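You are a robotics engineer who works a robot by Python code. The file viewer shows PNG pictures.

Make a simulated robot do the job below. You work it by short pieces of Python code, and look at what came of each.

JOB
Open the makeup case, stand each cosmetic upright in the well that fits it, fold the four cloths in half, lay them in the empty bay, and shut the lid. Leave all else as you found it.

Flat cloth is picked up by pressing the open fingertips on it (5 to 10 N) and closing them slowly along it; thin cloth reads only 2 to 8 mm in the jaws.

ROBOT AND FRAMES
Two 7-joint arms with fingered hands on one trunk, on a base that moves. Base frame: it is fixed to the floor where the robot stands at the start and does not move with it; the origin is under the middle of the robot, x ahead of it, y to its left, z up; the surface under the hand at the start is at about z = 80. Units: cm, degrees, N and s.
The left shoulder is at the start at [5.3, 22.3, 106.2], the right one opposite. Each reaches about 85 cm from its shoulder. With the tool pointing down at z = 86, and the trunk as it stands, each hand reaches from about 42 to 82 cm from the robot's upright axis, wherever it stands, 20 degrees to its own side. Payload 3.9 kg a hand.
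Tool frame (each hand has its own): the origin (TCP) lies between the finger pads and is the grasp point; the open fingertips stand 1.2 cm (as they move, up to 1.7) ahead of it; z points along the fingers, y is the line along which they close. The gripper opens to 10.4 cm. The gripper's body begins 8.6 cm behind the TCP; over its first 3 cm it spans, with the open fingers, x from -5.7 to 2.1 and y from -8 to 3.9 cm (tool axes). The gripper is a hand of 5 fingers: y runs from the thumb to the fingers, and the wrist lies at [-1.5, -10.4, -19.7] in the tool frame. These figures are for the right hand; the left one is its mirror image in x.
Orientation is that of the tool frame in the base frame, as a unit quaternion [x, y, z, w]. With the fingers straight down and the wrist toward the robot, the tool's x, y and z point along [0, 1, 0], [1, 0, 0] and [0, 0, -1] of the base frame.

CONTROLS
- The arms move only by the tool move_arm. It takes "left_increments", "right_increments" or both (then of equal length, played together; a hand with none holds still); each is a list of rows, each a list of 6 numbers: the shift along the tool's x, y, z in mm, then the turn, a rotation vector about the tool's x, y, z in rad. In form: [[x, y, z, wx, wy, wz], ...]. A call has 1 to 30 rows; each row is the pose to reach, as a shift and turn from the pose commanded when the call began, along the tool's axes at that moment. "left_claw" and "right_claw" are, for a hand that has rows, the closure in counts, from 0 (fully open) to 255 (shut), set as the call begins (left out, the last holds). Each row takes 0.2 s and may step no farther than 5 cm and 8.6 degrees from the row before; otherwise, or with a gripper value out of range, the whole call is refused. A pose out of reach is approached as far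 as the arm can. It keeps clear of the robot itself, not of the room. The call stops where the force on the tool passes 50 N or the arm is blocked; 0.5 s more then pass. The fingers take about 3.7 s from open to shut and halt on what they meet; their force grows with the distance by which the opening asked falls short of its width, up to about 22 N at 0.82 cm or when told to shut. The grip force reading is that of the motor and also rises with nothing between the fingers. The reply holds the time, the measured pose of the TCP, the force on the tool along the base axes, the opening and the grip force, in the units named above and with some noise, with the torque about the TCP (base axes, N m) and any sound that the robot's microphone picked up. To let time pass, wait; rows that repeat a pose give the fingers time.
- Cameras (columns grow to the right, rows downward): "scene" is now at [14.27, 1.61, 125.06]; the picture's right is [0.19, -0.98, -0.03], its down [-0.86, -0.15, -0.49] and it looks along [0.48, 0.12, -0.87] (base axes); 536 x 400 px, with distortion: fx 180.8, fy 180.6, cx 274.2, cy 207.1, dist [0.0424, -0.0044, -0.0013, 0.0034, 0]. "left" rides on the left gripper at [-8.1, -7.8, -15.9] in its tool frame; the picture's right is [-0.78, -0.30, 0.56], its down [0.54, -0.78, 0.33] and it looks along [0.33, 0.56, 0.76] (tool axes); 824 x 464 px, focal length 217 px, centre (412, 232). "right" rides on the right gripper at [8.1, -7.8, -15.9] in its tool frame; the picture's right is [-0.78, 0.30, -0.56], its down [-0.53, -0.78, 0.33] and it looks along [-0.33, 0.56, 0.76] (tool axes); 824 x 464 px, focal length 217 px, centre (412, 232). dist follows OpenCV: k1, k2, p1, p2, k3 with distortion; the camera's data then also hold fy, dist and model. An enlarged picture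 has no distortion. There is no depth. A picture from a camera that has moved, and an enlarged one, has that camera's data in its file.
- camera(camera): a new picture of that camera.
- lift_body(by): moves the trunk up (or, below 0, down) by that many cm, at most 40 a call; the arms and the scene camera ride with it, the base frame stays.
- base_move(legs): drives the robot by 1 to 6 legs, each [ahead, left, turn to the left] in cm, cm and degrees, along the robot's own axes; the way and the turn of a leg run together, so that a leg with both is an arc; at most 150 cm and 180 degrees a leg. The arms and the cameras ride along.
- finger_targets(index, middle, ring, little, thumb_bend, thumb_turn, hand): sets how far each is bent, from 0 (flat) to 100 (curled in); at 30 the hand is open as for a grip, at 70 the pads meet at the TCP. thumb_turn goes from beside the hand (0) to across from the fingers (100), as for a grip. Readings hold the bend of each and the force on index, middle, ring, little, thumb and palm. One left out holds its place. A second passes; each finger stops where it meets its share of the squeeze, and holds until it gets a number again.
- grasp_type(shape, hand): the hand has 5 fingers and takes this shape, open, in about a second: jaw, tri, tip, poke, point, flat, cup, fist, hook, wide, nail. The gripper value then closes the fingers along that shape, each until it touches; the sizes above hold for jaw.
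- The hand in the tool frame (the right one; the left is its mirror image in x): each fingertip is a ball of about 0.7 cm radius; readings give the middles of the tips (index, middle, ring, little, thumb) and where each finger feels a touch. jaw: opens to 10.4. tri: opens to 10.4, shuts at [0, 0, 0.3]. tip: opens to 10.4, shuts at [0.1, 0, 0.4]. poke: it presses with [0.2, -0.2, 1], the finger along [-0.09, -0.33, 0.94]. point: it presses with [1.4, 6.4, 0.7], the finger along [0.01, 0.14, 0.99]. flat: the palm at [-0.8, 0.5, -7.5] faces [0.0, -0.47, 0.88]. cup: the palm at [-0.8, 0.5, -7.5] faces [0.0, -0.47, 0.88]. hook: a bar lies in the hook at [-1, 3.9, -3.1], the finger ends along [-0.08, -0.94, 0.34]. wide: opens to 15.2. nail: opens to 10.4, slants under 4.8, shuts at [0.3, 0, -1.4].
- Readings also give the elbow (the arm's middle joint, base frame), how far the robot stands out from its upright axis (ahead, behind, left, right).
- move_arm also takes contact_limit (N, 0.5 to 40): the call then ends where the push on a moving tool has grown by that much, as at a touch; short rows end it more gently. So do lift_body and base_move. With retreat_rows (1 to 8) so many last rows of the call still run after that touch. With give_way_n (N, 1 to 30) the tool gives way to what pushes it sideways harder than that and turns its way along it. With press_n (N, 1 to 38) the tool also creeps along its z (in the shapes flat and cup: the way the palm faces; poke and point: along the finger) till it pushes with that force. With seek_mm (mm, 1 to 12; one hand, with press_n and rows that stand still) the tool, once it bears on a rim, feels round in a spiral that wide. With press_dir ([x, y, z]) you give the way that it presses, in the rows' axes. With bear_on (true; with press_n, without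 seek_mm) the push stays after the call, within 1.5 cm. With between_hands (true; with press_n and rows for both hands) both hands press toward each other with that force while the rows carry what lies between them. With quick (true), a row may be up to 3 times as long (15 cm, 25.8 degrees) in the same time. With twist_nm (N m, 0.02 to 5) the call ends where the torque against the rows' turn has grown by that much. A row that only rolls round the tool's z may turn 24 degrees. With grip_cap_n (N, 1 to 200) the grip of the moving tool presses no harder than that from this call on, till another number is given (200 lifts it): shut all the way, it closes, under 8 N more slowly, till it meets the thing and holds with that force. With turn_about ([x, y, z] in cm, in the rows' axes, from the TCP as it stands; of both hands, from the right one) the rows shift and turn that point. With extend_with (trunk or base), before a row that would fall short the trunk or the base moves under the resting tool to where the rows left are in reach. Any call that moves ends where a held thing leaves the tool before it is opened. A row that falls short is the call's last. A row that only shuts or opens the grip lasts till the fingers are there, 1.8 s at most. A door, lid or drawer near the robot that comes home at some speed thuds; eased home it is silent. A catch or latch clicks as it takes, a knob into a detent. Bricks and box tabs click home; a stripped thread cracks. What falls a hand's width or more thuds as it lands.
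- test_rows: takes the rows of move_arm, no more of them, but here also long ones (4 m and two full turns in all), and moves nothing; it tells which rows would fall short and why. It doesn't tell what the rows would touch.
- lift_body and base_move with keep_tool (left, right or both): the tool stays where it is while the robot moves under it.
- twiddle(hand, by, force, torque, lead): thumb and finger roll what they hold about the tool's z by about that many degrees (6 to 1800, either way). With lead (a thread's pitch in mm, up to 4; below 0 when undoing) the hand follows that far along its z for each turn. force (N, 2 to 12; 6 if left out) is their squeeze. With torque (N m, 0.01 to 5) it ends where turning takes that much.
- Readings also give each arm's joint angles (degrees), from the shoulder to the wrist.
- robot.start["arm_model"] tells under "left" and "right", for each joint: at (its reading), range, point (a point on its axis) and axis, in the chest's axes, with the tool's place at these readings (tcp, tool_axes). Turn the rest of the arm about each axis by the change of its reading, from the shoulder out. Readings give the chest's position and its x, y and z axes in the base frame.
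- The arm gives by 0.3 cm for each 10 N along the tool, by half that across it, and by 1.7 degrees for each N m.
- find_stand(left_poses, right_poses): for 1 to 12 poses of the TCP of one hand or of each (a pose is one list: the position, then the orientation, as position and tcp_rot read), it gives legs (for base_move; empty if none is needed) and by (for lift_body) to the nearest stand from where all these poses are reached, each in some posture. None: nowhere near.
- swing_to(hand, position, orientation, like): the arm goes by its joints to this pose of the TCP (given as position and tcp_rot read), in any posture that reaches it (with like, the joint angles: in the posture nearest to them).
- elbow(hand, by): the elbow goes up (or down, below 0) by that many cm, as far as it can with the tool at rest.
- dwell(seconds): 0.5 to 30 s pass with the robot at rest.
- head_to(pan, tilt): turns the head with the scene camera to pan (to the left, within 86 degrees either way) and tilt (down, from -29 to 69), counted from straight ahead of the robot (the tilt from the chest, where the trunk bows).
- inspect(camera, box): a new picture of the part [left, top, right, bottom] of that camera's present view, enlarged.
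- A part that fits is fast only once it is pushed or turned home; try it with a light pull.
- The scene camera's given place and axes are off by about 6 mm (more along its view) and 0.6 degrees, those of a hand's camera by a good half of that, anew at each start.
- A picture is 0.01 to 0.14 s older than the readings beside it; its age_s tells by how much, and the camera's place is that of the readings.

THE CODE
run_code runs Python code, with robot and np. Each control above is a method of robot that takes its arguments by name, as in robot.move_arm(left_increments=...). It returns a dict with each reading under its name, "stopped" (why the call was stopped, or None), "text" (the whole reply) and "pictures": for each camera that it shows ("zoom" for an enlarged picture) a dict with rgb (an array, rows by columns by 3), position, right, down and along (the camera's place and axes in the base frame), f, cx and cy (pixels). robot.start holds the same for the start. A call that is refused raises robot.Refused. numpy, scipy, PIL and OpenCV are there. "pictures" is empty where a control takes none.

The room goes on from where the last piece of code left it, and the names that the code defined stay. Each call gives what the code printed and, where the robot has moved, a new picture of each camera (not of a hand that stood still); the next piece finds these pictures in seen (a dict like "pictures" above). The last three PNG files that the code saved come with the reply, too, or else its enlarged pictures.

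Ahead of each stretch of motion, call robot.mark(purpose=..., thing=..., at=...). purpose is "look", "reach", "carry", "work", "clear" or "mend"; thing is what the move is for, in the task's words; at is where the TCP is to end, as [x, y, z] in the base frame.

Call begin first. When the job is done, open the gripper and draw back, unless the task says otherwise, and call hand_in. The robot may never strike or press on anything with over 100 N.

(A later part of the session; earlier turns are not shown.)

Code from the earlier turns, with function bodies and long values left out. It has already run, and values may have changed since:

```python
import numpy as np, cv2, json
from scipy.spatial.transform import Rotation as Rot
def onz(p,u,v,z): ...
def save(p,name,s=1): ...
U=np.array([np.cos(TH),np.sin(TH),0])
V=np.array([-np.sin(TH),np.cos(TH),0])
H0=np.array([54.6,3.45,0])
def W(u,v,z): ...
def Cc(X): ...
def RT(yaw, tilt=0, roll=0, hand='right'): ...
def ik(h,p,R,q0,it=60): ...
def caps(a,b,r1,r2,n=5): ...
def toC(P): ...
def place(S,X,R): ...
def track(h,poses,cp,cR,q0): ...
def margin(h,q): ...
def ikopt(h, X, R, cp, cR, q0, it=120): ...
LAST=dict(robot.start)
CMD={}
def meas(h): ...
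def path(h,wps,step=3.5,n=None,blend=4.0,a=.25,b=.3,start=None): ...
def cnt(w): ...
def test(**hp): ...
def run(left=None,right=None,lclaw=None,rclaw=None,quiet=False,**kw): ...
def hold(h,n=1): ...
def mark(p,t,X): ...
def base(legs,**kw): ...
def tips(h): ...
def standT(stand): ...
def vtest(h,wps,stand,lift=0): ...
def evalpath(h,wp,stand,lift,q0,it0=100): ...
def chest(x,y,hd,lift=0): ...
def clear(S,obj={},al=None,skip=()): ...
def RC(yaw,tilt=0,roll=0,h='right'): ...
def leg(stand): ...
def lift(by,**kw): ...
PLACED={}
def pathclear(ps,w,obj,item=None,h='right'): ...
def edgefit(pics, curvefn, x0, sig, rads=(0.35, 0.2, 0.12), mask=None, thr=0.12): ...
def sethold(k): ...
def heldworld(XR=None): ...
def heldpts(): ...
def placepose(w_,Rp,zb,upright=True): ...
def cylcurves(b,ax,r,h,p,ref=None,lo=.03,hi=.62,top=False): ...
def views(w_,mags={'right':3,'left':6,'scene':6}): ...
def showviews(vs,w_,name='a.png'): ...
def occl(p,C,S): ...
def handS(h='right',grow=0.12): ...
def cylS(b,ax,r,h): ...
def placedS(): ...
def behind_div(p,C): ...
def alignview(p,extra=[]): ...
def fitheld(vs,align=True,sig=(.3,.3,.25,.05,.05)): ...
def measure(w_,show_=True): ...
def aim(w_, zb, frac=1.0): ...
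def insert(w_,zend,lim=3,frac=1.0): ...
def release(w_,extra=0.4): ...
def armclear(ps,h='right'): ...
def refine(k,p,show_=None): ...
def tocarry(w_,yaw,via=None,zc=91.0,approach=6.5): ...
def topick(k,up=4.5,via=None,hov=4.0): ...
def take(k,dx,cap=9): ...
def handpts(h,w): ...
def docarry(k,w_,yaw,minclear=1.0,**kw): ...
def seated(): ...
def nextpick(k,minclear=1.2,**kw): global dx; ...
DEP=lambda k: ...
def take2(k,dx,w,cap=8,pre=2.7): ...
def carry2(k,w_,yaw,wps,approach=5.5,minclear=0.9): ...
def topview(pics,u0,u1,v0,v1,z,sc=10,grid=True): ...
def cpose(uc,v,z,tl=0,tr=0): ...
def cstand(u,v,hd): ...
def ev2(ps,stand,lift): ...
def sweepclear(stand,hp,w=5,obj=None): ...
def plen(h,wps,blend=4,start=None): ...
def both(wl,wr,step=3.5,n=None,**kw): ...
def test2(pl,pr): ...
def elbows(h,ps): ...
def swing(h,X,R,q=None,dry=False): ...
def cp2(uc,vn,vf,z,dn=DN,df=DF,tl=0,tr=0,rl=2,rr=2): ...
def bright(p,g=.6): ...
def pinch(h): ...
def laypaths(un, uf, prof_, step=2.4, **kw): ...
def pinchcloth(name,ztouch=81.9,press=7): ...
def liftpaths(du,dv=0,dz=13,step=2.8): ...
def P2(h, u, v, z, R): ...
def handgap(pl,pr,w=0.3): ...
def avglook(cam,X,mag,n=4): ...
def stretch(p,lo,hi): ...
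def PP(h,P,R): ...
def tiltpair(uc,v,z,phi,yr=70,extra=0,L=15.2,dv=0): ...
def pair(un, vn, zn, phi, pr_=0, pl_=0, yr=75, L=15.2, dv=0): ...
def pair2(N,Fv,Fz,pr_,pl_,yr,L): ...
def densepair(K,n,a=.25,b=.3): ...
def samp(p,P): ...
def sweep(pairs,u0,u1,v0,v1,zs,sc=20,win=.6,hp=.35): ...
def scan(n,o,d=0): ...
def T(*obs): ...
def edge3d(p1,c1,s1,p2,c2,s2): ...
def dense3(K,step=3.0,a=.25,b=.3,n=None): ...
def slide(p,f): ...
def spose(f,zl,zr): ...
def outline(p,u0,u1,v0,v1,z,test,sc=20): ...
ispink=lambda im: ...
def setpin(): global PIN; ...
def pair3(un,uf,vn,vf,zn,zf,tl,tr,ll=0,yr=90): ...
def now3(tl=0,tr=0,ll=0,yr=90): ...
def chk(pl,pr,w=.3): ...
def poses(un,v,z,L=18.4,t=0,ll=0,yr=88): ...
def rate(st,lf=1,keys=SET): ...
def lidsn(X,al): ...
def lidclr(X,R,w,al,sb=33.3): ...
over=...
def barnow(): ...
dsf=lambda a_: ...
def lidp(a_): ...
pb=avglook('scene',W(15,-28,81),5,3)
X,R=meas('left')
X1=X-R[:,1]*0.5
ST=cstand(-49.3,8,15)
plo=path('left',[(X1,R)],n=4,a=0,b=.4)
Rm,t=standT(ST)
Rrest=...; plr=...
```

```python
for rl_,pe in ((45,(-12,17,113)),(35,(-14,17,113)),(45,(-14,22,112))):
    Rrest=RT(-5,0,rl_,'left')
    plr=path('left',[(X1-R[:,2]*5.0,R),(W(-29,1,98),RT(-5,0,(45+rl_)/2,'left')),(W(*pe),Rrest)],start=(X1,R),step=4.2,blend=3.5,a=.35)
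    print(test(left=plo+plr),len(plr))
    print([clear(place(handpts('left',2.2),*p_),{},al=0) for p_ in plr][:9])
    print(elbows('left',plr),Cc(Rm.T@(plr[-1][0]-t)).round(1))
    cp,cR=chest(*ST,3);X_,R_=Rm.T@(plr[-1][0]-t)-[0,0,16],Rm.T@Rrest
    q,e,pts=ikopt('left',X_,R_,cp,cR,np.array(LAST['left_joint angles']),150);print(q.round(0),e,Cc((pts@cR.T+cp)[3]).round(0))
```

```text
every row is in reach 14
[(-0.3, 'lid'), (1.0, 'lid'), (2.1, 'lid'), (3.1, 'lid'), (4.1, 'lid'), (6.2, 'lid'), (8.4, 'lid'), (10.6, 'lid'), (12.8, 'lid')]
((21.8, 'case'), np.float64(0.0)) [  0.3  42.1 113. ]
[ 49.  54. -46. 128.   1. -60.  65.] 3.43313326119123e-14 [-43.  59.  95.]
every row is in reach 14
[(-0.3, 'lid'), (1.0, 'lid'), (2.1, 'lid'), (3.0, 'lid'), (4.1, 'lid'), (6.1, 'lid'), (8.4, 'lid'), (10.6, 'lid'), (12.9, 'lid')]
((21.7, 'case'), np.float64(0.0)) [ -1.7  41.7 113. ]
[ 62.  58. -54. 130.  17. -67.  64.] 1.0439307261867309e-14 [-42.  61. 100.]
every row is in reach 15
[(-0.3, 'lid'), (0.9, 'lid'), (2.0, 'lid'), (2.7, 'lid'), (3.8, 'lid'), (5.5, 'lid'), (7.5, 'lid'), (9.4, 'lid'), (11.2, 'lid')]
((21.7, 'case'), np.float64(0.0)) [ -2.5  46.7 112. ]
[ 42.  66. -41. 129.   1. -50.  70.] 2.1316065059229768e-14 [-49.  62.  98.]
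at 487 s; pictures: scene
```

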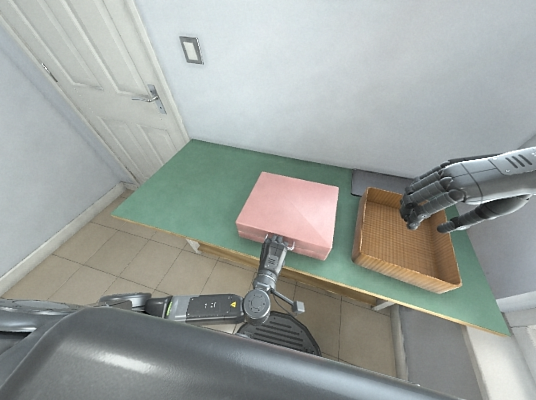

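```python
Rrest=RT(-5,0,45,'left')
plr=path('left',[(X1-R[:,2]*5.0,R),(W(-29,1,98),Rrest),(W(-12,17,113),Rrest)],start=(X1,R),step=4.2,blend=3.5,a=.4)
mark('clear','lid',plr[-1][0])
r=run(left=plo,lclaw=cnt(2.1))
print((tips('left')-meas('left')[0])@meas('left')[1])
pa=avglook('left',W(-29,-3,86),2,2);save(pa,'a.png',1.3)
if not r['stopped'] and LAST['left_width']>1.7 and np.linalg.norm(LAST['left_contact_force'])<5:
    r=run(left=plr)
    pb=avglook('scene',W(-22,0,86),4,3);save(pb,'b.png',2)
```

```text
t 489.0 stopped: None | base [-12.38, 0.78, 0.6] chest [-15.43, 0.31, 126.3]
  left uvz [-31.55  -1.56  87.08] err [ 0.01 -0.07 -0.12] 0.3deg F [-1.1, 0.4, 0.0] M [-0.02, 0.01, -0.04] w 2.28 g 0.1 ff [0.1, 0.8, 0.0, 0.0, 0.0, 0.0]
     q [9.7, 28.9, -75.7, 112.1, -67.5, -70.0, 91.2] elbow [-64.  28.  97.]
   * left_touch : [None, [1.23, 3.77, -0.05], None, None, None]
   * left joints allow a turn about the tool's z of : [300.0, -70.0]
[[-0.61  1.82  0.39]
 [ 1.08  1.75  0.26]
 [ 2.71  1.84 -0.06]
 [ 4.27  2.01 -1.22]
 [-0.   -1.81  0.32]]
t 492.9 stopped: None | base [-12.37, 0.78, 0.6] chest [-15.29, 0.41, 126.3]
  left uvz [-11.96  17.14 112.75] err [ 0.05  0.14 -0.25] 0.4deg F [-0.3, 0.3, 0.1] M [-0.03, 0.0, -0.05] w 2.32 g 0.1 ff [0.0, 0.0, 0.0, 0.0, 0.1, 0.1]
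     q [45.5, 51.6, -48.7, 119.2, 0.7, -54.0, 64.9] elbow [-54.  40. 112.]
   * left joints allow a turn about the tool's z of : [50.0, -120.0]
at 493 s; pictures: scene, left, a.png, b.png
```

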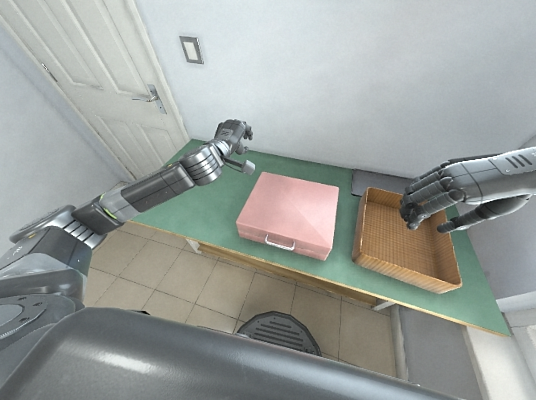

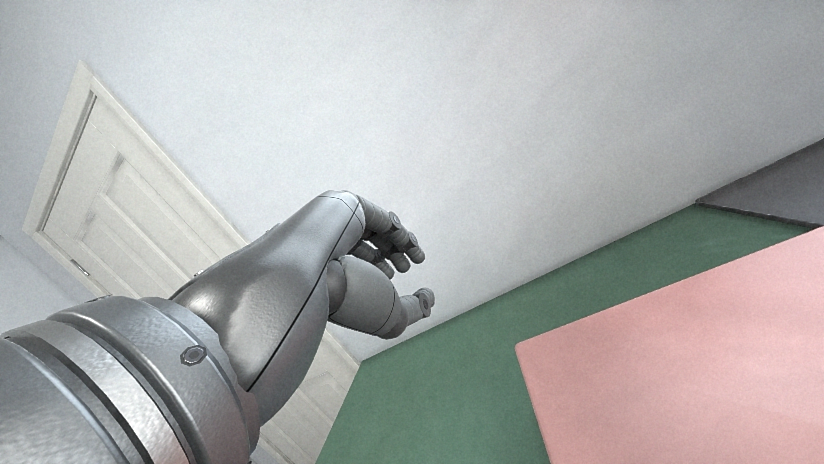

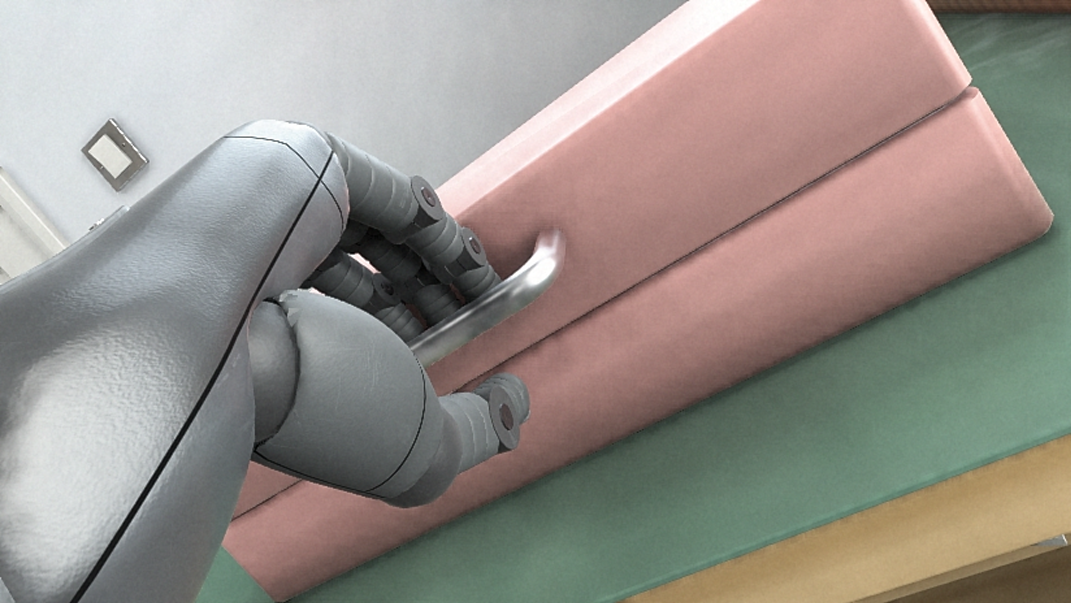

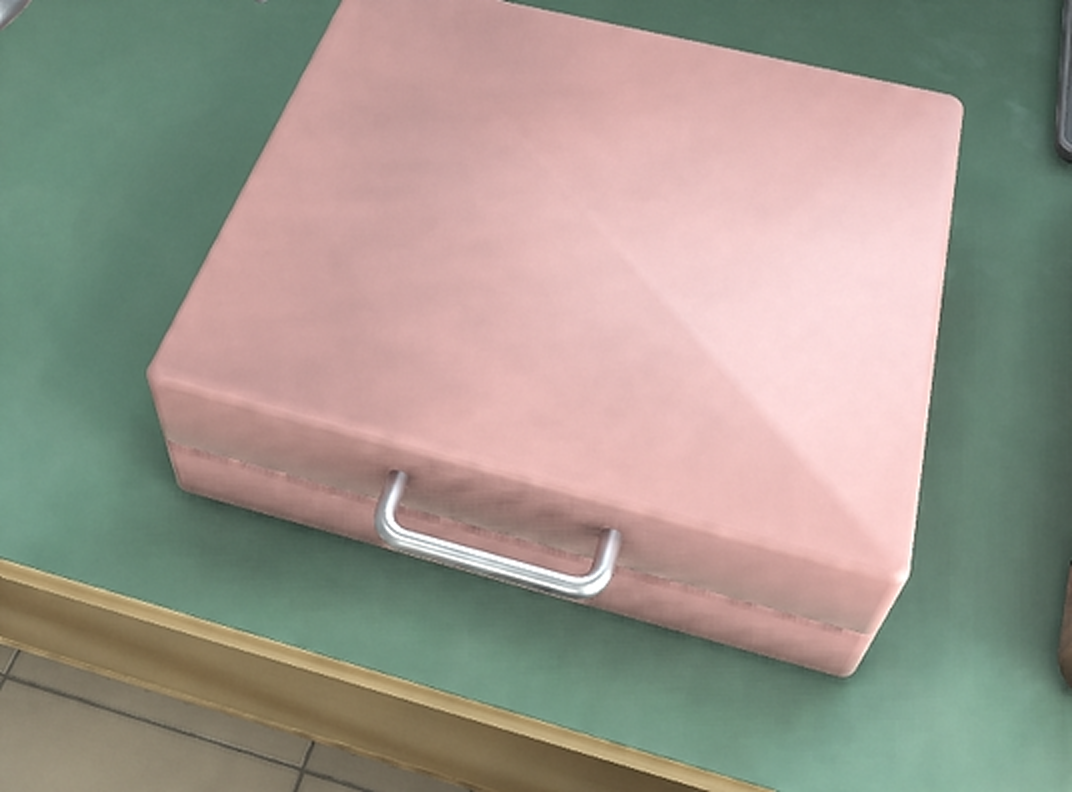

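```python
AL=0.0;PLACED0=dict(PLACED)
print(leg(ST),sweepclear(ST,{h:meas(h) for h in ('left','right')},3.6))
mark('reach','tray',W(19.35,-25.1,81.6))
r=base([leg(ST)])
if not r['stopped']:
    r=lift(-17.5)
    print(Cc(list(LAST['robot x, y, heading'][:2])+[0]),LAST['robot x, y, heading'])
```

```text
[19.9, 13.2, 9.4] ({'left': ((19.3, 'lid'), array([  0.3,  42.2, 112.7])), 'right': ((27.5, 'lid'), array([-16.2,  -4.6, 119.6]))}, np.float64(-49.28263483802604))
t 495.4 stopped: None | base [6.41, 15.43, 10.2] chest [3.25, 15.02, 126.3]
  left uvz [  0.21  42.24 112.75] err [0. 0. 0.] 0.0deg F [-0.6, 0.4, 0.3] M [-0.03, 0.01, -0.08] w 2.32 g 0.1 ff [0.0, 0.1, 0.1, 0.0, 0.0, 0.0]
     q [45.5, 51.6, -48.8, 119.2, 0.7, -54.0, 64.9] elbow [-45.  58. 112.]
  right uvz [-16.38  -4.55 119.57] err [0. 0. 0.] 0.0deg F [1.0, -0.6, 0.7] M [0.03, 0.11, 0.07] w 3.5 g 0.1 ff [0.1, 0.1, 0.1, 0.1, 0.0, 0.0]
     q [59.5, 64.1, -27.3, 122.7, 123.7, -90.1, -30.0] elbow [-22. -38. 120.]
t 498.2 stopped: None | base [6.41, 15.43, 10.2] chest [6.81, 15.64, 108.6]
  left uvz [ 0.13 42.23 95.34] err [0. 0. 0.] 0.0deg F [-0.3, 0.3, -0.1] M [-0.03, -0.02, -0.07] w 2.32 g 0.1 ff [0.0, 0.0, 0.0, 0.1, 0.0, 0.0]
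     q [32.5, 36.8, -21.1, 127.2, 5.5, -59.5, 38.6] elbow [-43.  52.  85.]
  right uvz [-16.44  -4.57 102.13] err [0. 0. 0.] 0.0deg F [0.3, -0.8, 1.4] M [-0.02, -0.01, 0.0] w 3.5 g 0.0 ff [0.0, 0.0, 0.0, 0.0, 0.1, 0.0]
     q [59.1, 61.9, -13.6, 128.9, 125.3, -94.2, -22.7] elbow [-18. -37. 100.]
[0.9765, 0.1734, -0.1281] [-20.2, 18.9]
[-49.05   7.73   0.  ] [6.41, 15.43, 10.2]
at 498 s; pictures: scene, right, left
```

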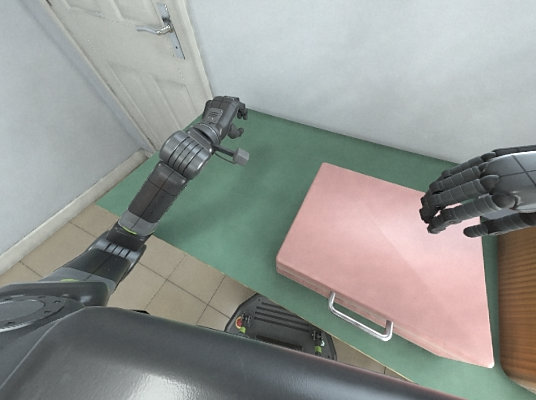

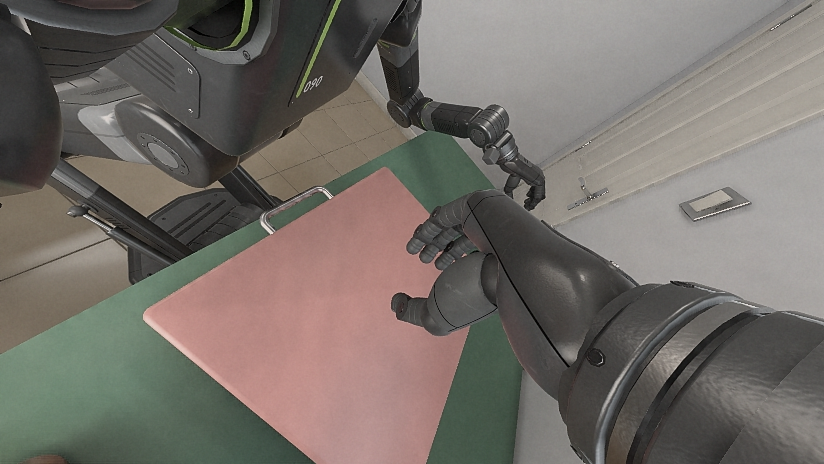

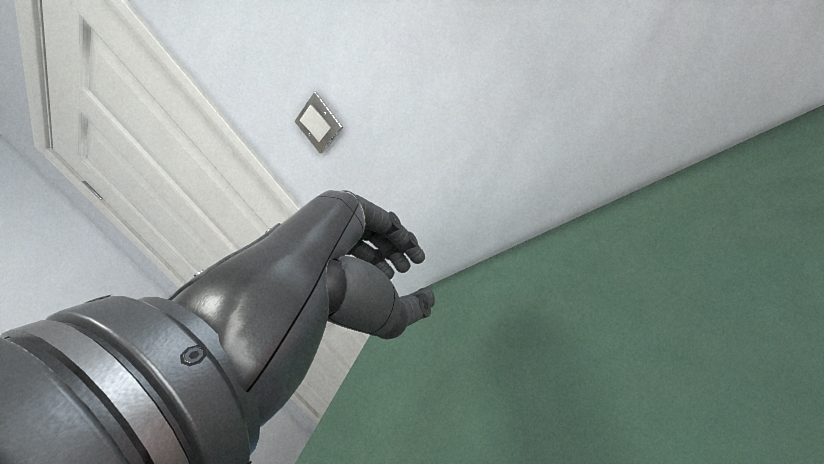

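```python
for tl in (-8,-11):
    Rp=RC(90,tl,0,'right')
    Xh=W(18.2,-25.25,83.6)
    pa_=path('right',[(W(8,-19,99),RC(92,tl,0,'right')),(W(17.6,-25,89),Rp),(Xh,Rp)],step=4.0,blend=4,b=.4)
    pull=[(W(u_,v_,81.55),Rp) for u_,v_ in zip((18.2,18.2,18.2,18.2,17.6,16.7),(-25.25,-15,-5,7.5,14,21.7))]
    print(tl,len(pa_),test(right=pa_+pull))
    print(pathclear(pa_,2.6,{}),elbows('right',pa_+pull),[clear(place(handpts('right',1),*p_),{},skip=('table',)) for p_ in pull])
    cp=np.array(LAST['chest position']);cR=np.array(LAST['chest axes']).T
    o=track('right',pa_+pull,cp,cR,LAST['right_joint angles']);print([x[2].round(0) for x in o[-7:]],o[-6][0].round(0),o[-1][0].round(0))
print(handgap([CMD['left']],[pull[-1]]))
```

```text
-8 17 every row is in reach
((1.8, 'table'), 16, 17) ((-1.3, 'lid'), np.float64(0.0)) [(5.7, 'wall'), (5.7, 'wall'), (5.7, 'wall'), (5.7, 'wall'), (6.3, 'wall'), (5.8, 'lid')]
[array([-13., -30., 100.]), array([-13., -30.,  99.]), array([-13., -28.,  96.]), array([-11., -24.,  95.]), array([ -9., -17.,  95.]), array([ -9., -12.,  96.]), array([-9., -6., 97.])] [ 70.  47. -28.  37.  84. -94. -97.] [ 75.   6. -42.  43.  66. -72. -56.]
-11 17 every row is in reach
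((1.8, 'table'), 16, 17) ((-2.1, 'lid'), np.float64(0.0)) [(5.8, 'basket'), (5.9, 'wall'), (5.8, 'lid'), (5.8, 'lid'), (5.4, 'lid'), (4.9, 'lid')]
[array([-14., -31.,  99.]), array([-14., -31.,  98.]), array([-14., -29.,  95.]), array([-12., -25.,  94.]), array([-10., -17.,  94.]), array([ -9., -13.,  95.]), array([-9., -7., 96.])] [ 65.  49. -25.  43.  85. -92. -96.] [ 73.   7. -42.  48.  64. -71. -54.]
[20.9]
at 498 s; pictures: scene
```

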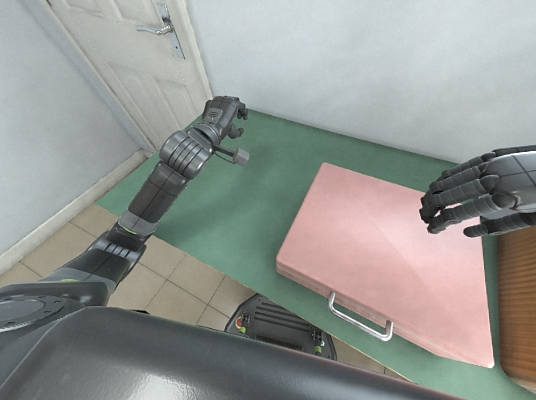

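```python
tl=-9;Rp=RC(90,tl,0,'right');Xs=W(16.5,-24.5,92)
pull=[(W(u_,v_,81.55),Rp) for u_,v_ in zip((18.2,18.2,18.2,18.2,17.6,16.7),(-25.25,-15,-5,7.5,14,21.7))]
down=[(W(18.2,-25.25,z_),Rp) for z_ in (88,85,83)]
for q3 in (-55,-70,-85,-100):
    q0=np.array([85,50,q3,45,110+(-60-q3),-88,-95.])
    q,e,pts=ik('right',cR.T@(Xs-cp),cR.T@Rp,q0,200)
    o=track('right',down+pull,cp,cR,q)
    cl_=[clear(caps((a_[3]@cR.T+cp)[5],a_[2][0]*U+a_[2][1]*V+H0+[0,0,a_[2][2]],4.5,5.5,8),{}) for a_ in o]
    print(q.round(0),round(e,2),Cc(cp+cR@pts[3]).round(0),'margin',[round(margin('right',x[0])) for x in o],[x[2].round(0)[2] for x in o],min(cl_),max(x[1] for x in o).round(2))
    swing('right',Xs,Rp,q=q,dry=True)
```

```text
[ 84.  59. -55.  51. 106. -93. -85.] 0.0 [-15. -34. 105.] margin [24, 27, 28, 30, 38, 44, 49, 46, 34] [np.float64(104.0), np.float64(103.0), np.float64(102.0), np.float64(102.0), np.float64(100.0), np.float64(100.0), np.float64(100.0), np.float64(100.0), np.float64(101.0)] (3.5, 'lid') 0.02
swing right [ 84.  59. -55.  51. 106. -93. -85.] elbow [-15. -34. 105.] clear (5.9, 'basket')
[ 92.  61. -70.  51. 115. -88. -87.] 0.01 [-15. -35. 107.] margin [28, 31, 32, 33, 43, 50, 55, 47, 36] [np.float64(106.0), np.float64(105.0), np.float64(104.0), np.float64(103.0), np.float64(103.0), np.float64(102.0), np.float64(102.0), np.float64(102.0), np.float64(103.0)] (6.1, 'lid') 0.02
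swing right [ 92.  61. -70.  51. 115. -88. -87.] elbow [-15. -35. 107.] clear (5.9, 'basket')
[100.  62. -86.  51. 123. -85. -89.] 0.0 [-15. -35. 109.] margin [31, 34, 35, 36, 40, 44, 48, 48, 36] [np.float64(107.0), np.float64(106.0), np.float64(105.0), np.float64(105.0), np.float64(105.0), np.float64(105.0), np.float64(105.0), np.float64(105.0), np.float64(105.0)] (7.7, 'wall') 0.02
swing right [100.  62. -86.  51. 123. -85. -89.] elbow [-15. -35. 109.] clear (5.9, 'basket')
[ 107.   62. -101.   51.  132.  -81.  -91.] 0.01 [-15. -35. 111.] margin [29, 28, 27, 26, 30, 33, 35, 36, 35] [np.float64(109.0), np.float64(108.0), np.float64(107.0), np.float64(106.0), np.float64(107.0), np.float64(108.0), np.float64(108.0), np.float64(108.0), np.float64(107.0)] (7.7, 'wall') 0.02
swing right [ 107.   62. -101.   51.  132.  -81.  -91.] elbow [-15. -35. 111.] clear (5.9, 'basket')
at 498 s; pictures: none, as the robot has not moved
```

```python
q0=np.array([100,62,-88,51,124,-85,-89.])
q,e,pts=ik('right',cR.T@(Xs-cp),cR.T@Rp,q0,200)
mark('reach','tray',W(18.2,-25.25,81.6))
r=swing('right',Xs,Rp,q=q)
if r and not r['stopped']:
    pr=path('right',[(W(18.2,-25.25,86),Rp),(W(18.2,-25.25,83.3),Rp)],step=2.5,b=.4)
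    print(test(right=pr+pull),elbows('right',pr+pull))
    r=run(right=pr,rclaw=cnt(2.6))
    pa=avglook('right',W(18,-25.2,81),1.6,2)
    tp=tips('right');print(toC(tp))
    over(bright(pa,.8) if isinstance(bright(pa,.8),dict) else pa,[W(u_,-25.25,81.1) for u_ in (8,10,12,14,16,18,20,22,24,26,28)]+[np.r_[t_[:2],80.6] for t_ in tp[[0,1,4]]],'a.png')
```

```text
swing right [100.  62. -88.  51. 124. -84. -89.] elbow [-15. -35. 109.] clear (5.9, 'basket')
Traceback (most recent call last):
  File "code205", line 4, in <module>
    r=swing('right',Xs,Rp,q=q)
  File "code86", line 11, in swing
    r=robot.swing_to(hand=h,position=[float(a_) for a_ in X],orientation=Q(R),like=[float(a_) for a_ in q]);upd(r,(h,));show(r,(h,));return r
                                                                         ~^^^
TypeError: 'numpy.ndarray' object is not callable
at 498 s; pictures: none, as the robot has not moved
```

```python
Q=lambda R_:[float(a_) for a_ in Rot.from_matrix(R_).as_quat()]
print(Q(meas('right')[1]),LAST['right_tcp_rot'] if 'right_tcp_rot' in LAST else [k for k in LAST if 'rot' in k])
mark('reach','tray',W(18.2,-25.25,81.6))
r=swing('right',Xs,Rp,q=q)
if r and not r['stopped']:
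    pr=path('right',[(W(18.2,-25.25,86),Rp),(W(18.2,-25.25,83.3),Rp)],step=2.5,b=.4)
    print(test(right=pr+pull),elbows('right',pr+pull))
    r=run(right=pr,rclaw=cnt(2.6))
    pa=avglook('right',W(18,-25.2,81),1.6,2)
    tp=tips('right');print(toC(tp))
    over(pa,[W(u_,-25.25,81.1) for u_ in (8,10,12,14,16,18,20,22,24,26,28)]+[np.r_[t_[:2],80.6] for t_ in tp[[0,1,4]]],'a.png')
```

```text
[-0.10994646910114918, 0.9925167619767377, 0.05197469448417961, -0.010994646910114916] [-0.11, 0.993, 0.052, -0.011]
swing right [100.  62. -88.  51. 124. -84. -89.] elbow [-15. -35. 109.] clear (5.9, 'basket')
t 500.9 stopped: None | base [6.4, 15.43, 10.2] chest [6.99, 15.59, 108.45]
  right uvz [ 16.46 -24.51  91.98] err [0. 0. 0.] 0.0deg F [0.8, -0.5, 1.4] M [-0.03, 0.13, 0.06] w 3.5 g 0.1 ff [0.0, 0.0, 0.0, 0.0, 0.0, 0.0]
     q [100.1, 62.5, -86.0, 51.8, 123.8, -85.0, -88.8] elbow [-15. -35. 109.]
every row is in reach ((7.8, 'lid'), np.float64(0.0))
t 502.4 stopped: None | base [6.41, 15.43, 10.2] chest [7.0, 15.6, 108.46]
  right uvz [ 18.16 -25.26  83.32] err [-0.04 -0.01  0.02] 0.2deg F [-0.2, -0.9, 1.5] M [0.02, -0.01, 0.01] w 2.55 g 0.0 ff [0.0, 0.0, 0.1, 0.0, 0.1, 0.0]
     q [88.9, 57.8, -83.5, 42.4, 125.1, -79.8, -98.3] elbow [-14. -33. 105.]
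   * right joints allow a turn about the tool's z of : [60.0, -20.0]
[[ 17.7  -23.21  82.88]
 [ 19.32 -23.31  83.04]
 [ 20.81 -23.11  83.75]
 [ 22.08 -22.93  85.14]
 [ 18.21 -27.38  83.02]]
at 502 s; pictures: scene, right, a.png
```

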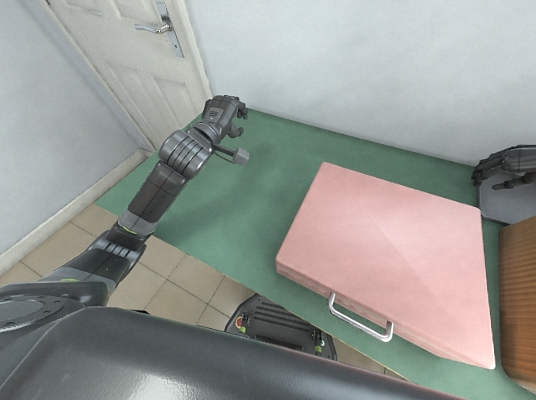

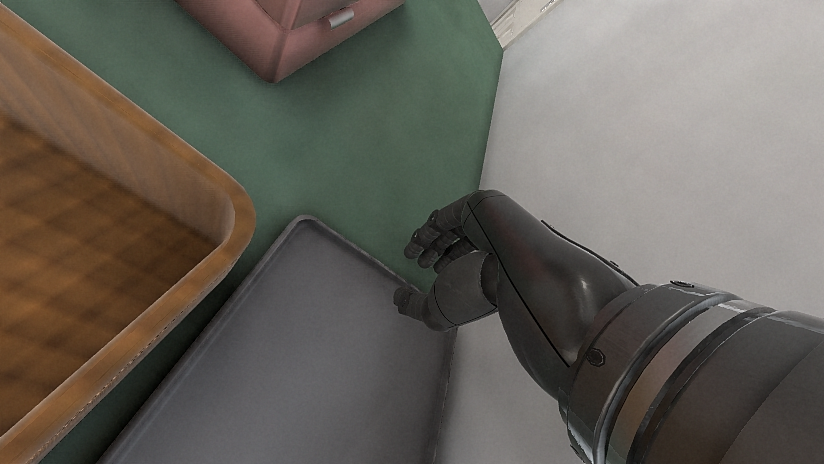

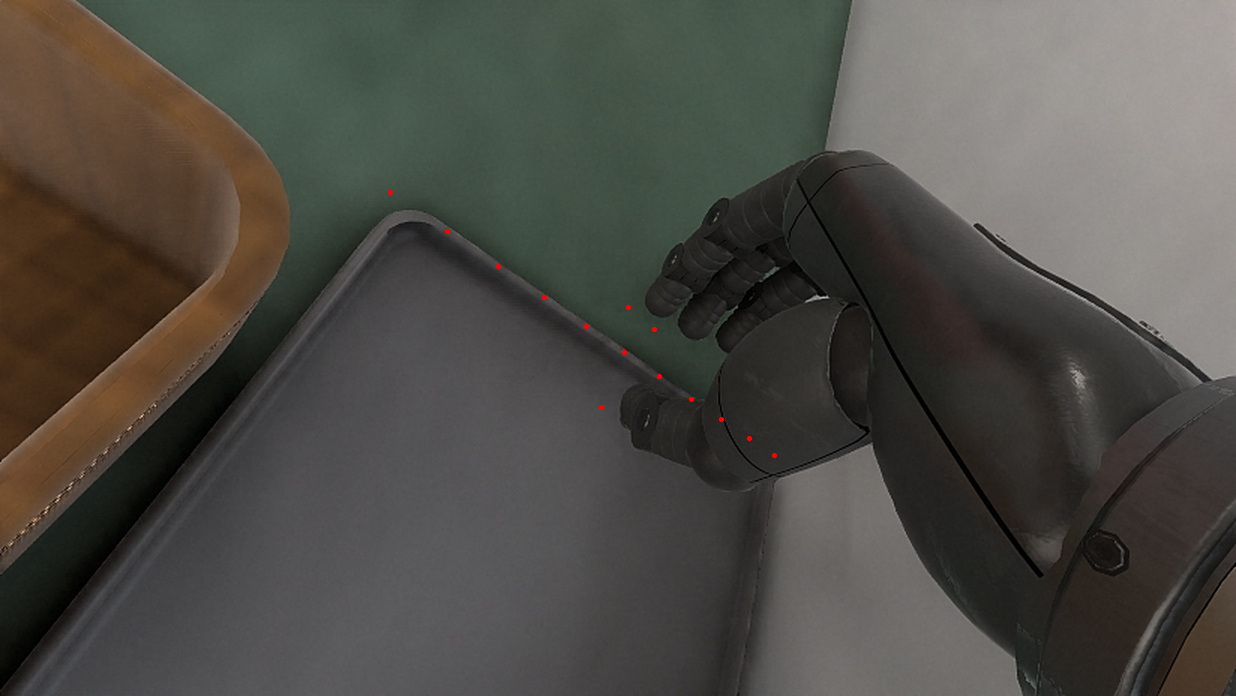

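```python
for x,y in ((370,232),(200,437),(2,688),(771,490),(749,690)): print(Cc(onz(pa,x/1.5,y/1.5,81.0)))
pr=path('right',[(W(18.35,-25.25,81.5),Rp)],n=4,a=0,b=.5)
r=run(right=pr,contact_limit=4)
r=run(right=hold('right',6),rclaw=255,grip_cap_n=10,press_n=3)
print(toC(tips('right')))
pa=avglook('right',W(18,-25.2,81),2.2,2);save(bright(pa,.7),'a.png',1.3)
```

```text
[  8.27 -26.63  81.  ]
[  8.19 -32.88  81.  ]
[  8.25 -37.48  81.  ]
[ 28.37 -26.75  81.  ]
[ 29.17 -34.13  81.  ]
t 503.6 stopped: None | base [6.41, 15.43, 10.2] chest [6.98, 15.62, 108.46]
  right uvz [ 18.35 -25.31  81.62] err [-0.01 -0.06  0.12] 0.2deg F [0.1, -0.4, 3.3] M [-0.06, 0.04, 0.02] w 2.58 g 0.0 ff [0.0, 0.1, 0.0, 0.1, 2.1, 0.0]
     q [86.7, 56.6, -82.8, 40.2, 125.5, -79.0, -100.2] elbow [-13. -33. 105.]
   * right_touch : [None, None, None, None, [0.42, -2.41, 1.2]]
   * right joints allow a turn about the tool's z of : [60.0, -10.0]
t 506.3 stopped: None | base [6.41, 15.43, 10.2] chest [6.98, 15.63, 108.46]
  right uvz [ 18.33 -25.24  81.66] err [0. 0. 0.] 0.0deg F [1.0, 0.0, 4.6] M [-0.06, 0.07, -0.01] w 0.0 g 9.7 ff [9.6, 2.1, 0.0, 0.0, 10.8, 0.1]
     q [86.7, 56.8, -82.7, 40.6, 125.4, -78.9, -99.9] elbow [-14. -33. 105.]
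   * left_mean force : [-0.41, 0.18, 0.16]
   * right_mean force : [0.92, 0.13, 2.76]
   * right_touch : [[0.76, -0.01, 0.47], [-1.01, 0.12, 0.61], None, None, [-0.04, -0.47, 0.51]]
   * right joints allow a turn about the tool's z of : [60.0, -10.0]
[[ 17.55 -24.8   81.01]
 [ 19.36 -24.68  81.49]
 [ 20.93 -25.28  82.11]
 [ 22.3  -25.08  83.55]
 [ 18.36 -26.05  81.36]]
at 506 s; pictures: scene, right, a.png
```

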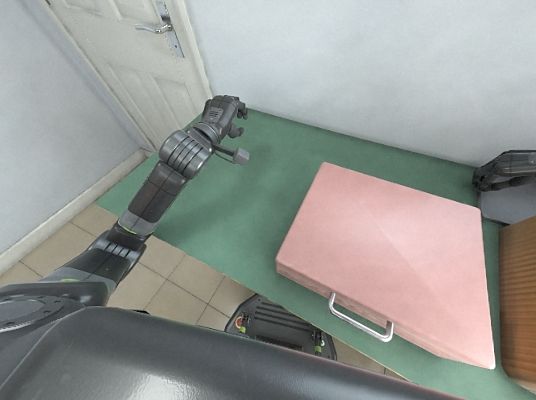

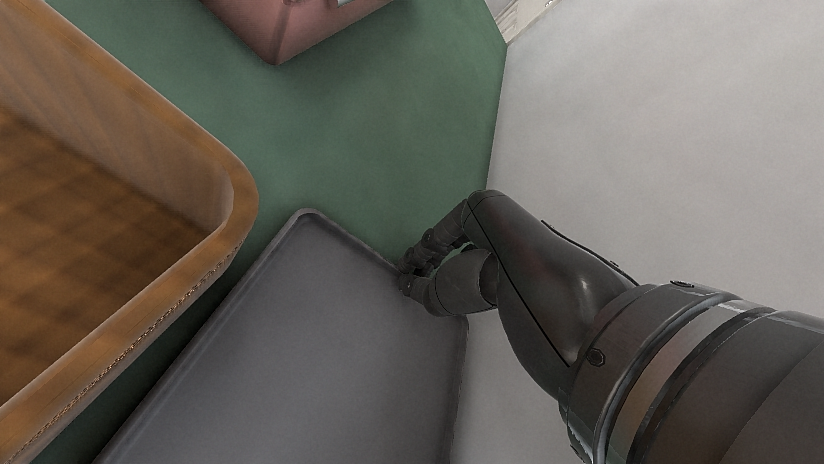

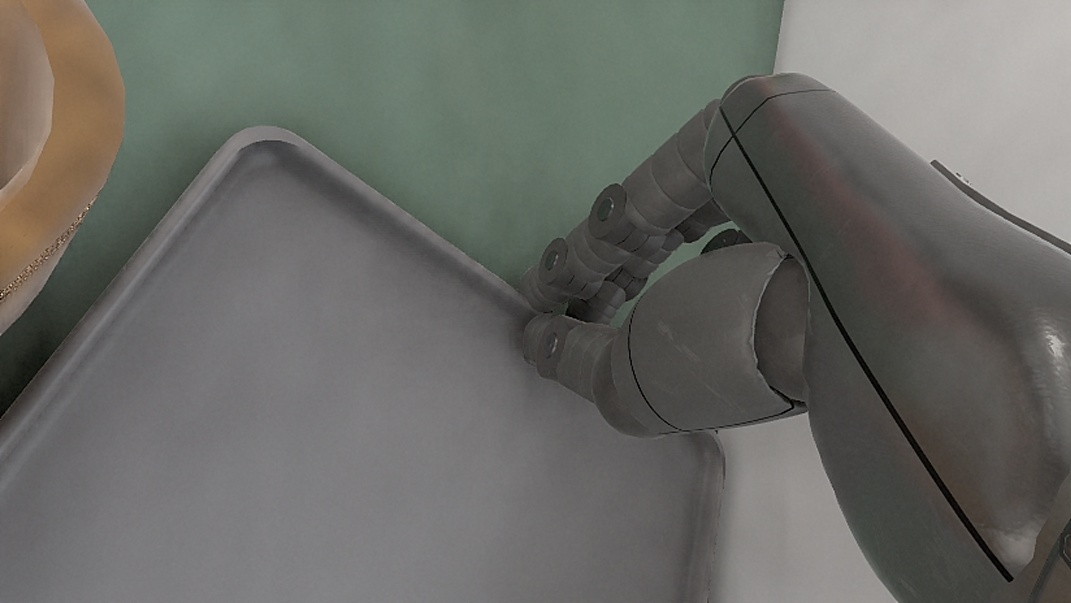

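```python
zs=81.55
mark('carry','tray',W(16.75,21.7,zs))
pr=path('right',[(W(18.3,-22,zs),Rp),(W(18.25,-5,zs),Rp)],step=1.4,a=.3,b=.2,blend=1)
print(len(pr))
r=run(right=pr)
pa=avglook('right',W(18,-15,81),1.0,2);save(bright(pa,.7),'a.png',1.3)
```

```text
18
t 510.2 stopped: None | base [6.4, 15.43, 10.2] chest [6.91, 15.65, 108.6]
  right uvz [18.27 -5.19 81.61] err [ 0.01 -0.19  0.06] 0.4deg F [0.2, -3.0, 5.6] M [0.0, 0.07, 0.04] w 0.0 g 9.7 ff [6.6, 3.1, 0.3, 0.1, 11.5, 0.0]
     q [87.9, 47.9, -85.7, 62.4, 117.0, -61.2, -72.9] elbow [-11. -29. 104.]
   * right_touch : [[0.71, 0.01, 0.5], [-1.04, 0.09, 0.56], None, None, [0.14, -0.43, 0.59]]
   * right joints allow a turn about the tool's z of : [40.0, -40.0]
at 510 s; pictures: scene, right, a.png
```

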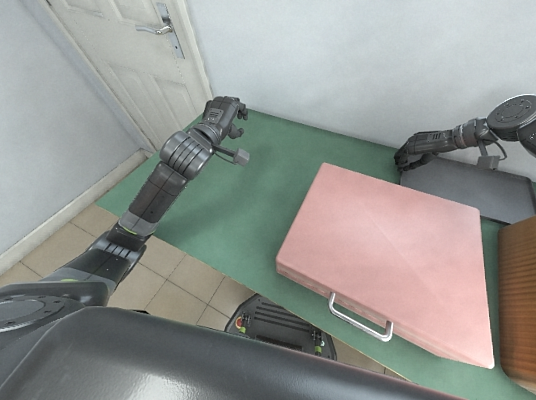

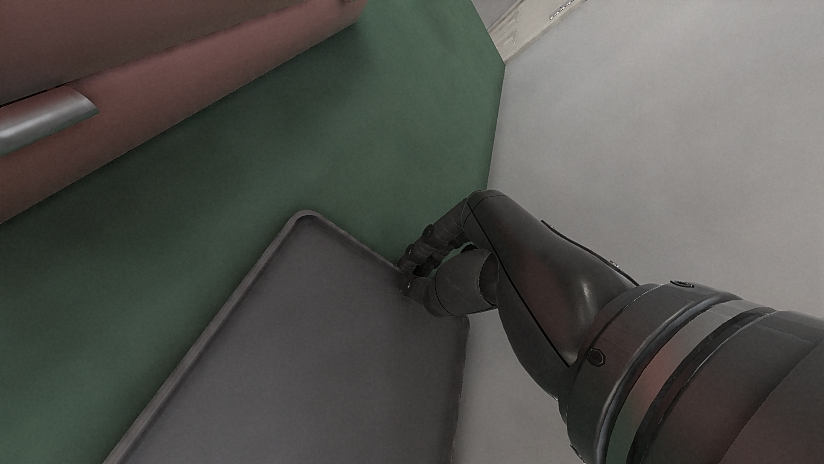

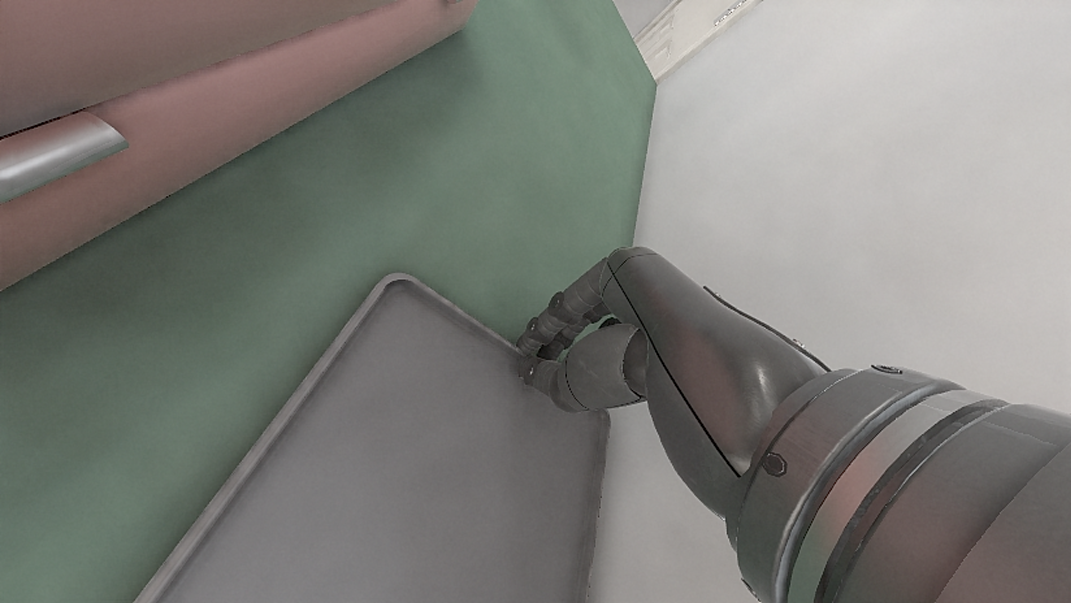

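```python
pr=path('right',[(W(18.2,6.5,zs),Rp),(W(16.6,18.5,zs),Rp),(W(16.55,21.9,zs),Rp)],step=1.5,a=.25,b=.25,blend=4)
print(len(pr),test(right=pr),elbows('right',pr))
r=run(right=pr)
pa=avglook('right',W(16,10,81),1.0,2);save(bright(pa,.7),'a.png',1.3)
pb=avglook('scene',W(16,5,81),3,2);save(pb,'b.png',2)
```

```text
23 every row is in reach ((7.3, 'lid'), np.float64(0.0))
t 515.1 stopped: None | base [6.4, 15.43, 10.2] chest [6.92, 15.77, 108.58]
  right uvz [16.64 21.84 81.61] err [ 0.08 -0.06  0.06] 0.5deg F [0.3, -3.0, 6.7] M [-0.04, 0.05, 0.04] w 0.0 g 10.0 ff [6.4, 3.2, 0.3, 0.1, 12.7, 0.1]
     q [91.3, 14.0, -91.1, 47.6, 109.3, -52.0, -52.6] elbow [ -7. -10. 105.]
   * right_touch : [[0.66, -0.01, 0.47], [-0.94, 0.14, 0.6], [-2.28, -0.08, 0.77], None, [0.08, -0.44, 0.49]]
   * right joints allow a turn about the tool's z of : [20.0, -20.0]
at 515 s; pictures: scene, right, a.png, b.png
```

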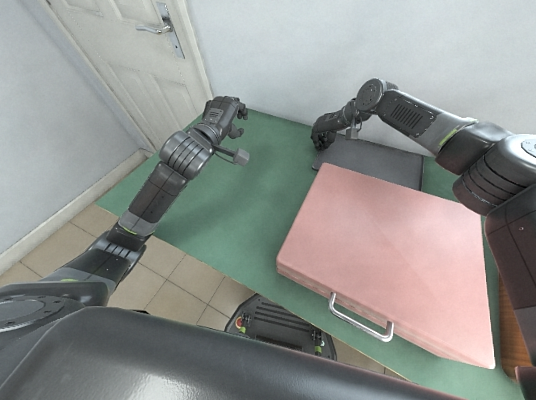

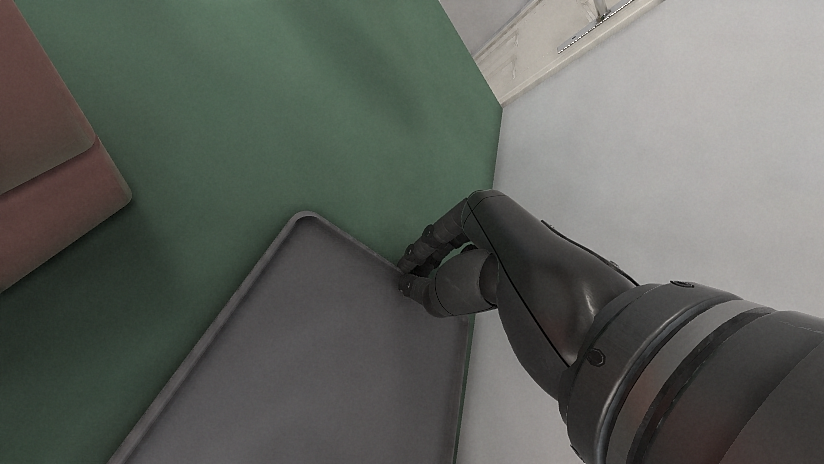

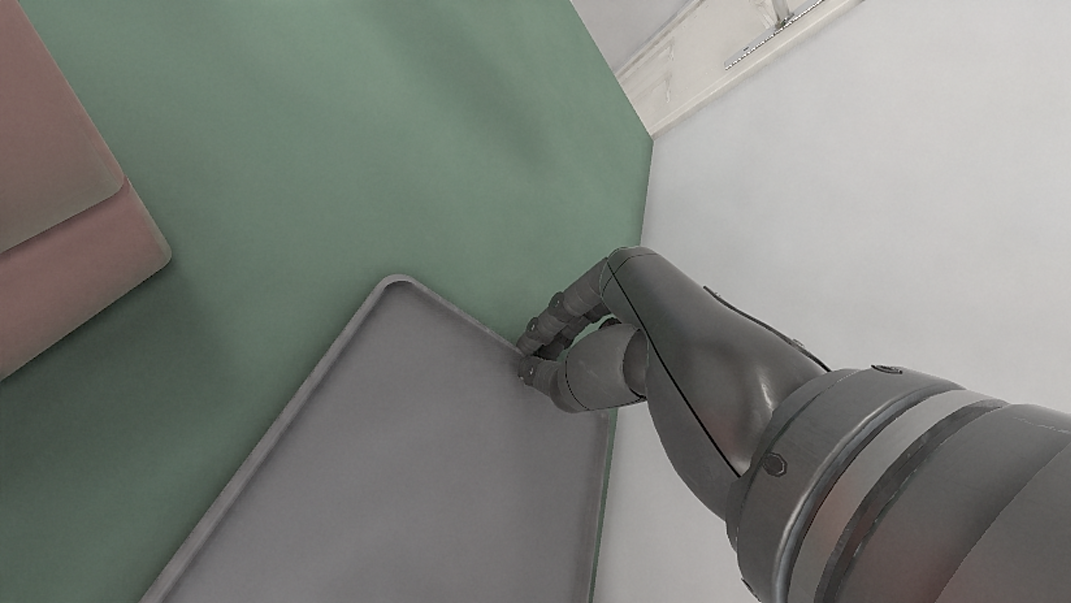

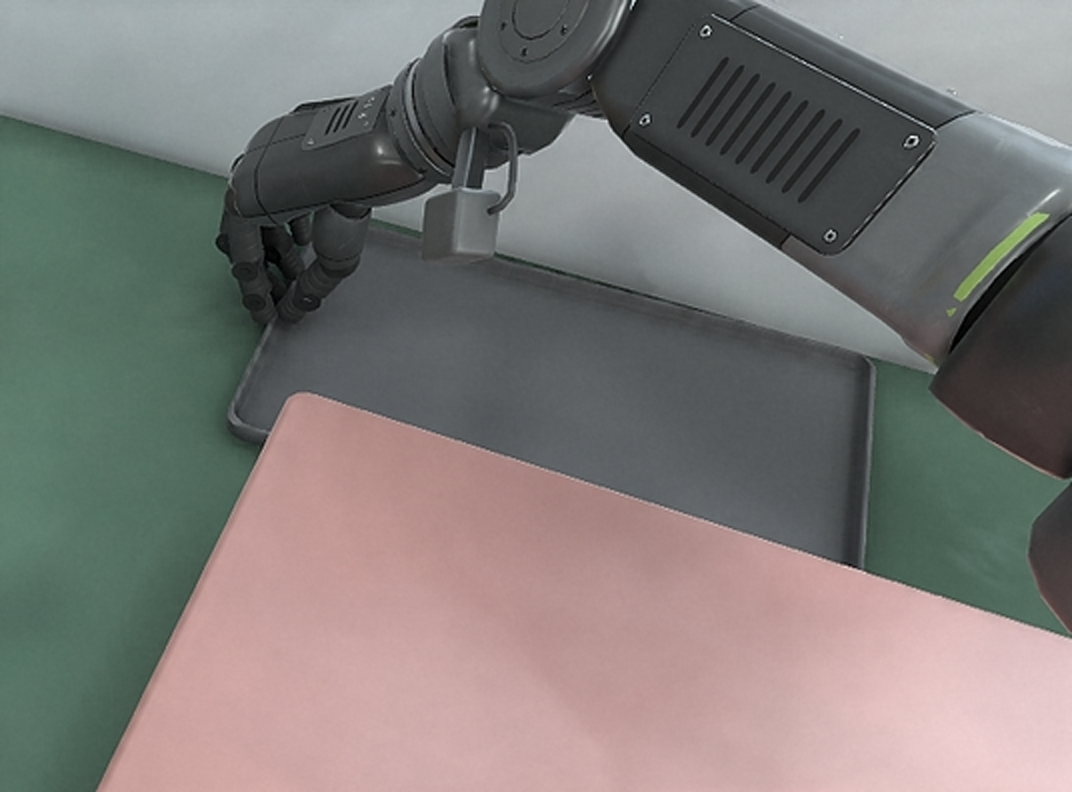

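```python
for x,y in ((229,415),(874,370),(866,560),(860,355),(520,260)): print('scene',Cc(onz(pb,x/2,y/2,81.1)))
for x,y in ((372,290),(140,600),(430,285)): print('hand',Cc(onz(pa,x/1.3,y/1.3,81.1)))
X,R=CMD['right']
p0=path('right',[(X+[0,0,.7],R)],n=3,a=0,b=0)
Rend=RC(90,-5,0,'right')
p1=path('right',[(W(16.3,21.6,90),R),(W(10,15,101),R),(W(-4,2,106),Rend)],start=(X+[0,0,.7],R),step=4.0,a=.25,b=.4,blend=5)
ok=test(right=p0+p1);print(ok,pathclear(p1[2:],10,{}),elbows('right',p0+p1),handgap([CMD['left']]*len(p1),p1).min())
```

```text
scene [ 7.13 21.3  81.1 ]
scene [ 26.19 -10.82  81.1 ]
scene [ 11.58 -11.5   81.1 ]
scene [ 27.14 -10.    81.1 ]
scene [27.13  9.5  81.1 ]
hand [ 6.54 19.71 81.1 ]
hand [ 6.91  8.8  81.1 ]
hand [ 8.63 21.72 81.1 ]
every row is in reach ((7.3, 'table'), 0, 12) ((7.6, 'lid'), np.float64(0.0)) 19.5
at 515 s; pictures: scene
```

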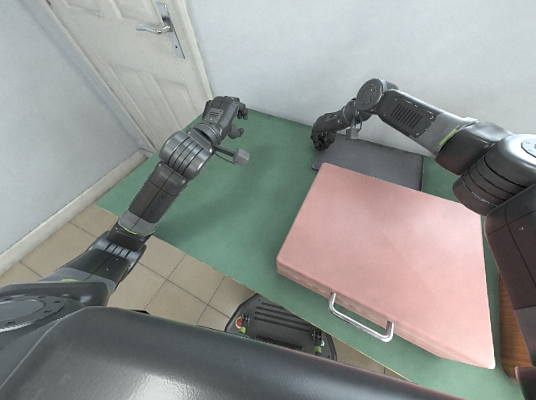

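```python
mark('clear','tray',p1[-1][0])
r=run(right=p0+p1,left=hold('left',len(p0+p1)),rclaw=0,lclaw=0)
pb=avglook('scene',W(-8,2,85),1.8,3);save(pb,'b.png',2)
pa=avglook('scene',W(-29,0,85),3.5,3);save(pa,'a.png',2)
s0=robot.start['pictures']['scene'];save(s0,'c.png',2)
```

```text
t 519.1 stopped: None | base [6.41, 15.43, 10.2] chest [6.91, 15.68, 108.56]
  left uvz [ 0.25 42.24 95.21] err [ 0.12  0.   -0.13] 0.2deg F [-0.5, 0.3, 0.1] M [-0.03, 0.0, -0.07] w 9.69 g 0.0 ff [0.1, 0.1, 0.0, 0.0, 0.1, 0.0]
     q [32.5, 36.8, -21.2, 127.2, 5.4, -59.6, 38.7] elbow [-43.  52.  85.]
  right uvz [ -3.95   2.02 105.93] err [ 0.05  0.02 -0.07] 0.4deg F [0.3, -0.2, 1.5] M [-0.08, 0.05, 0.02] w 10.18 g 0.2 ff [0.0, 0.1, 0.0, 0.0, 0.0, 0.1]
     q [121.0, 59.5, -85.6, 110.7, 118.9, -72.3, -21.4] elbow [-16. -34. 116.]
   * left joints allow a turn about the tool's z of : [280.0, -110.0]
   * right joints allow a turn about the tool's z of : [210.0, -150.0]
at 521 s; pictures: scene, right, left, b.png, a.png, c.png
```

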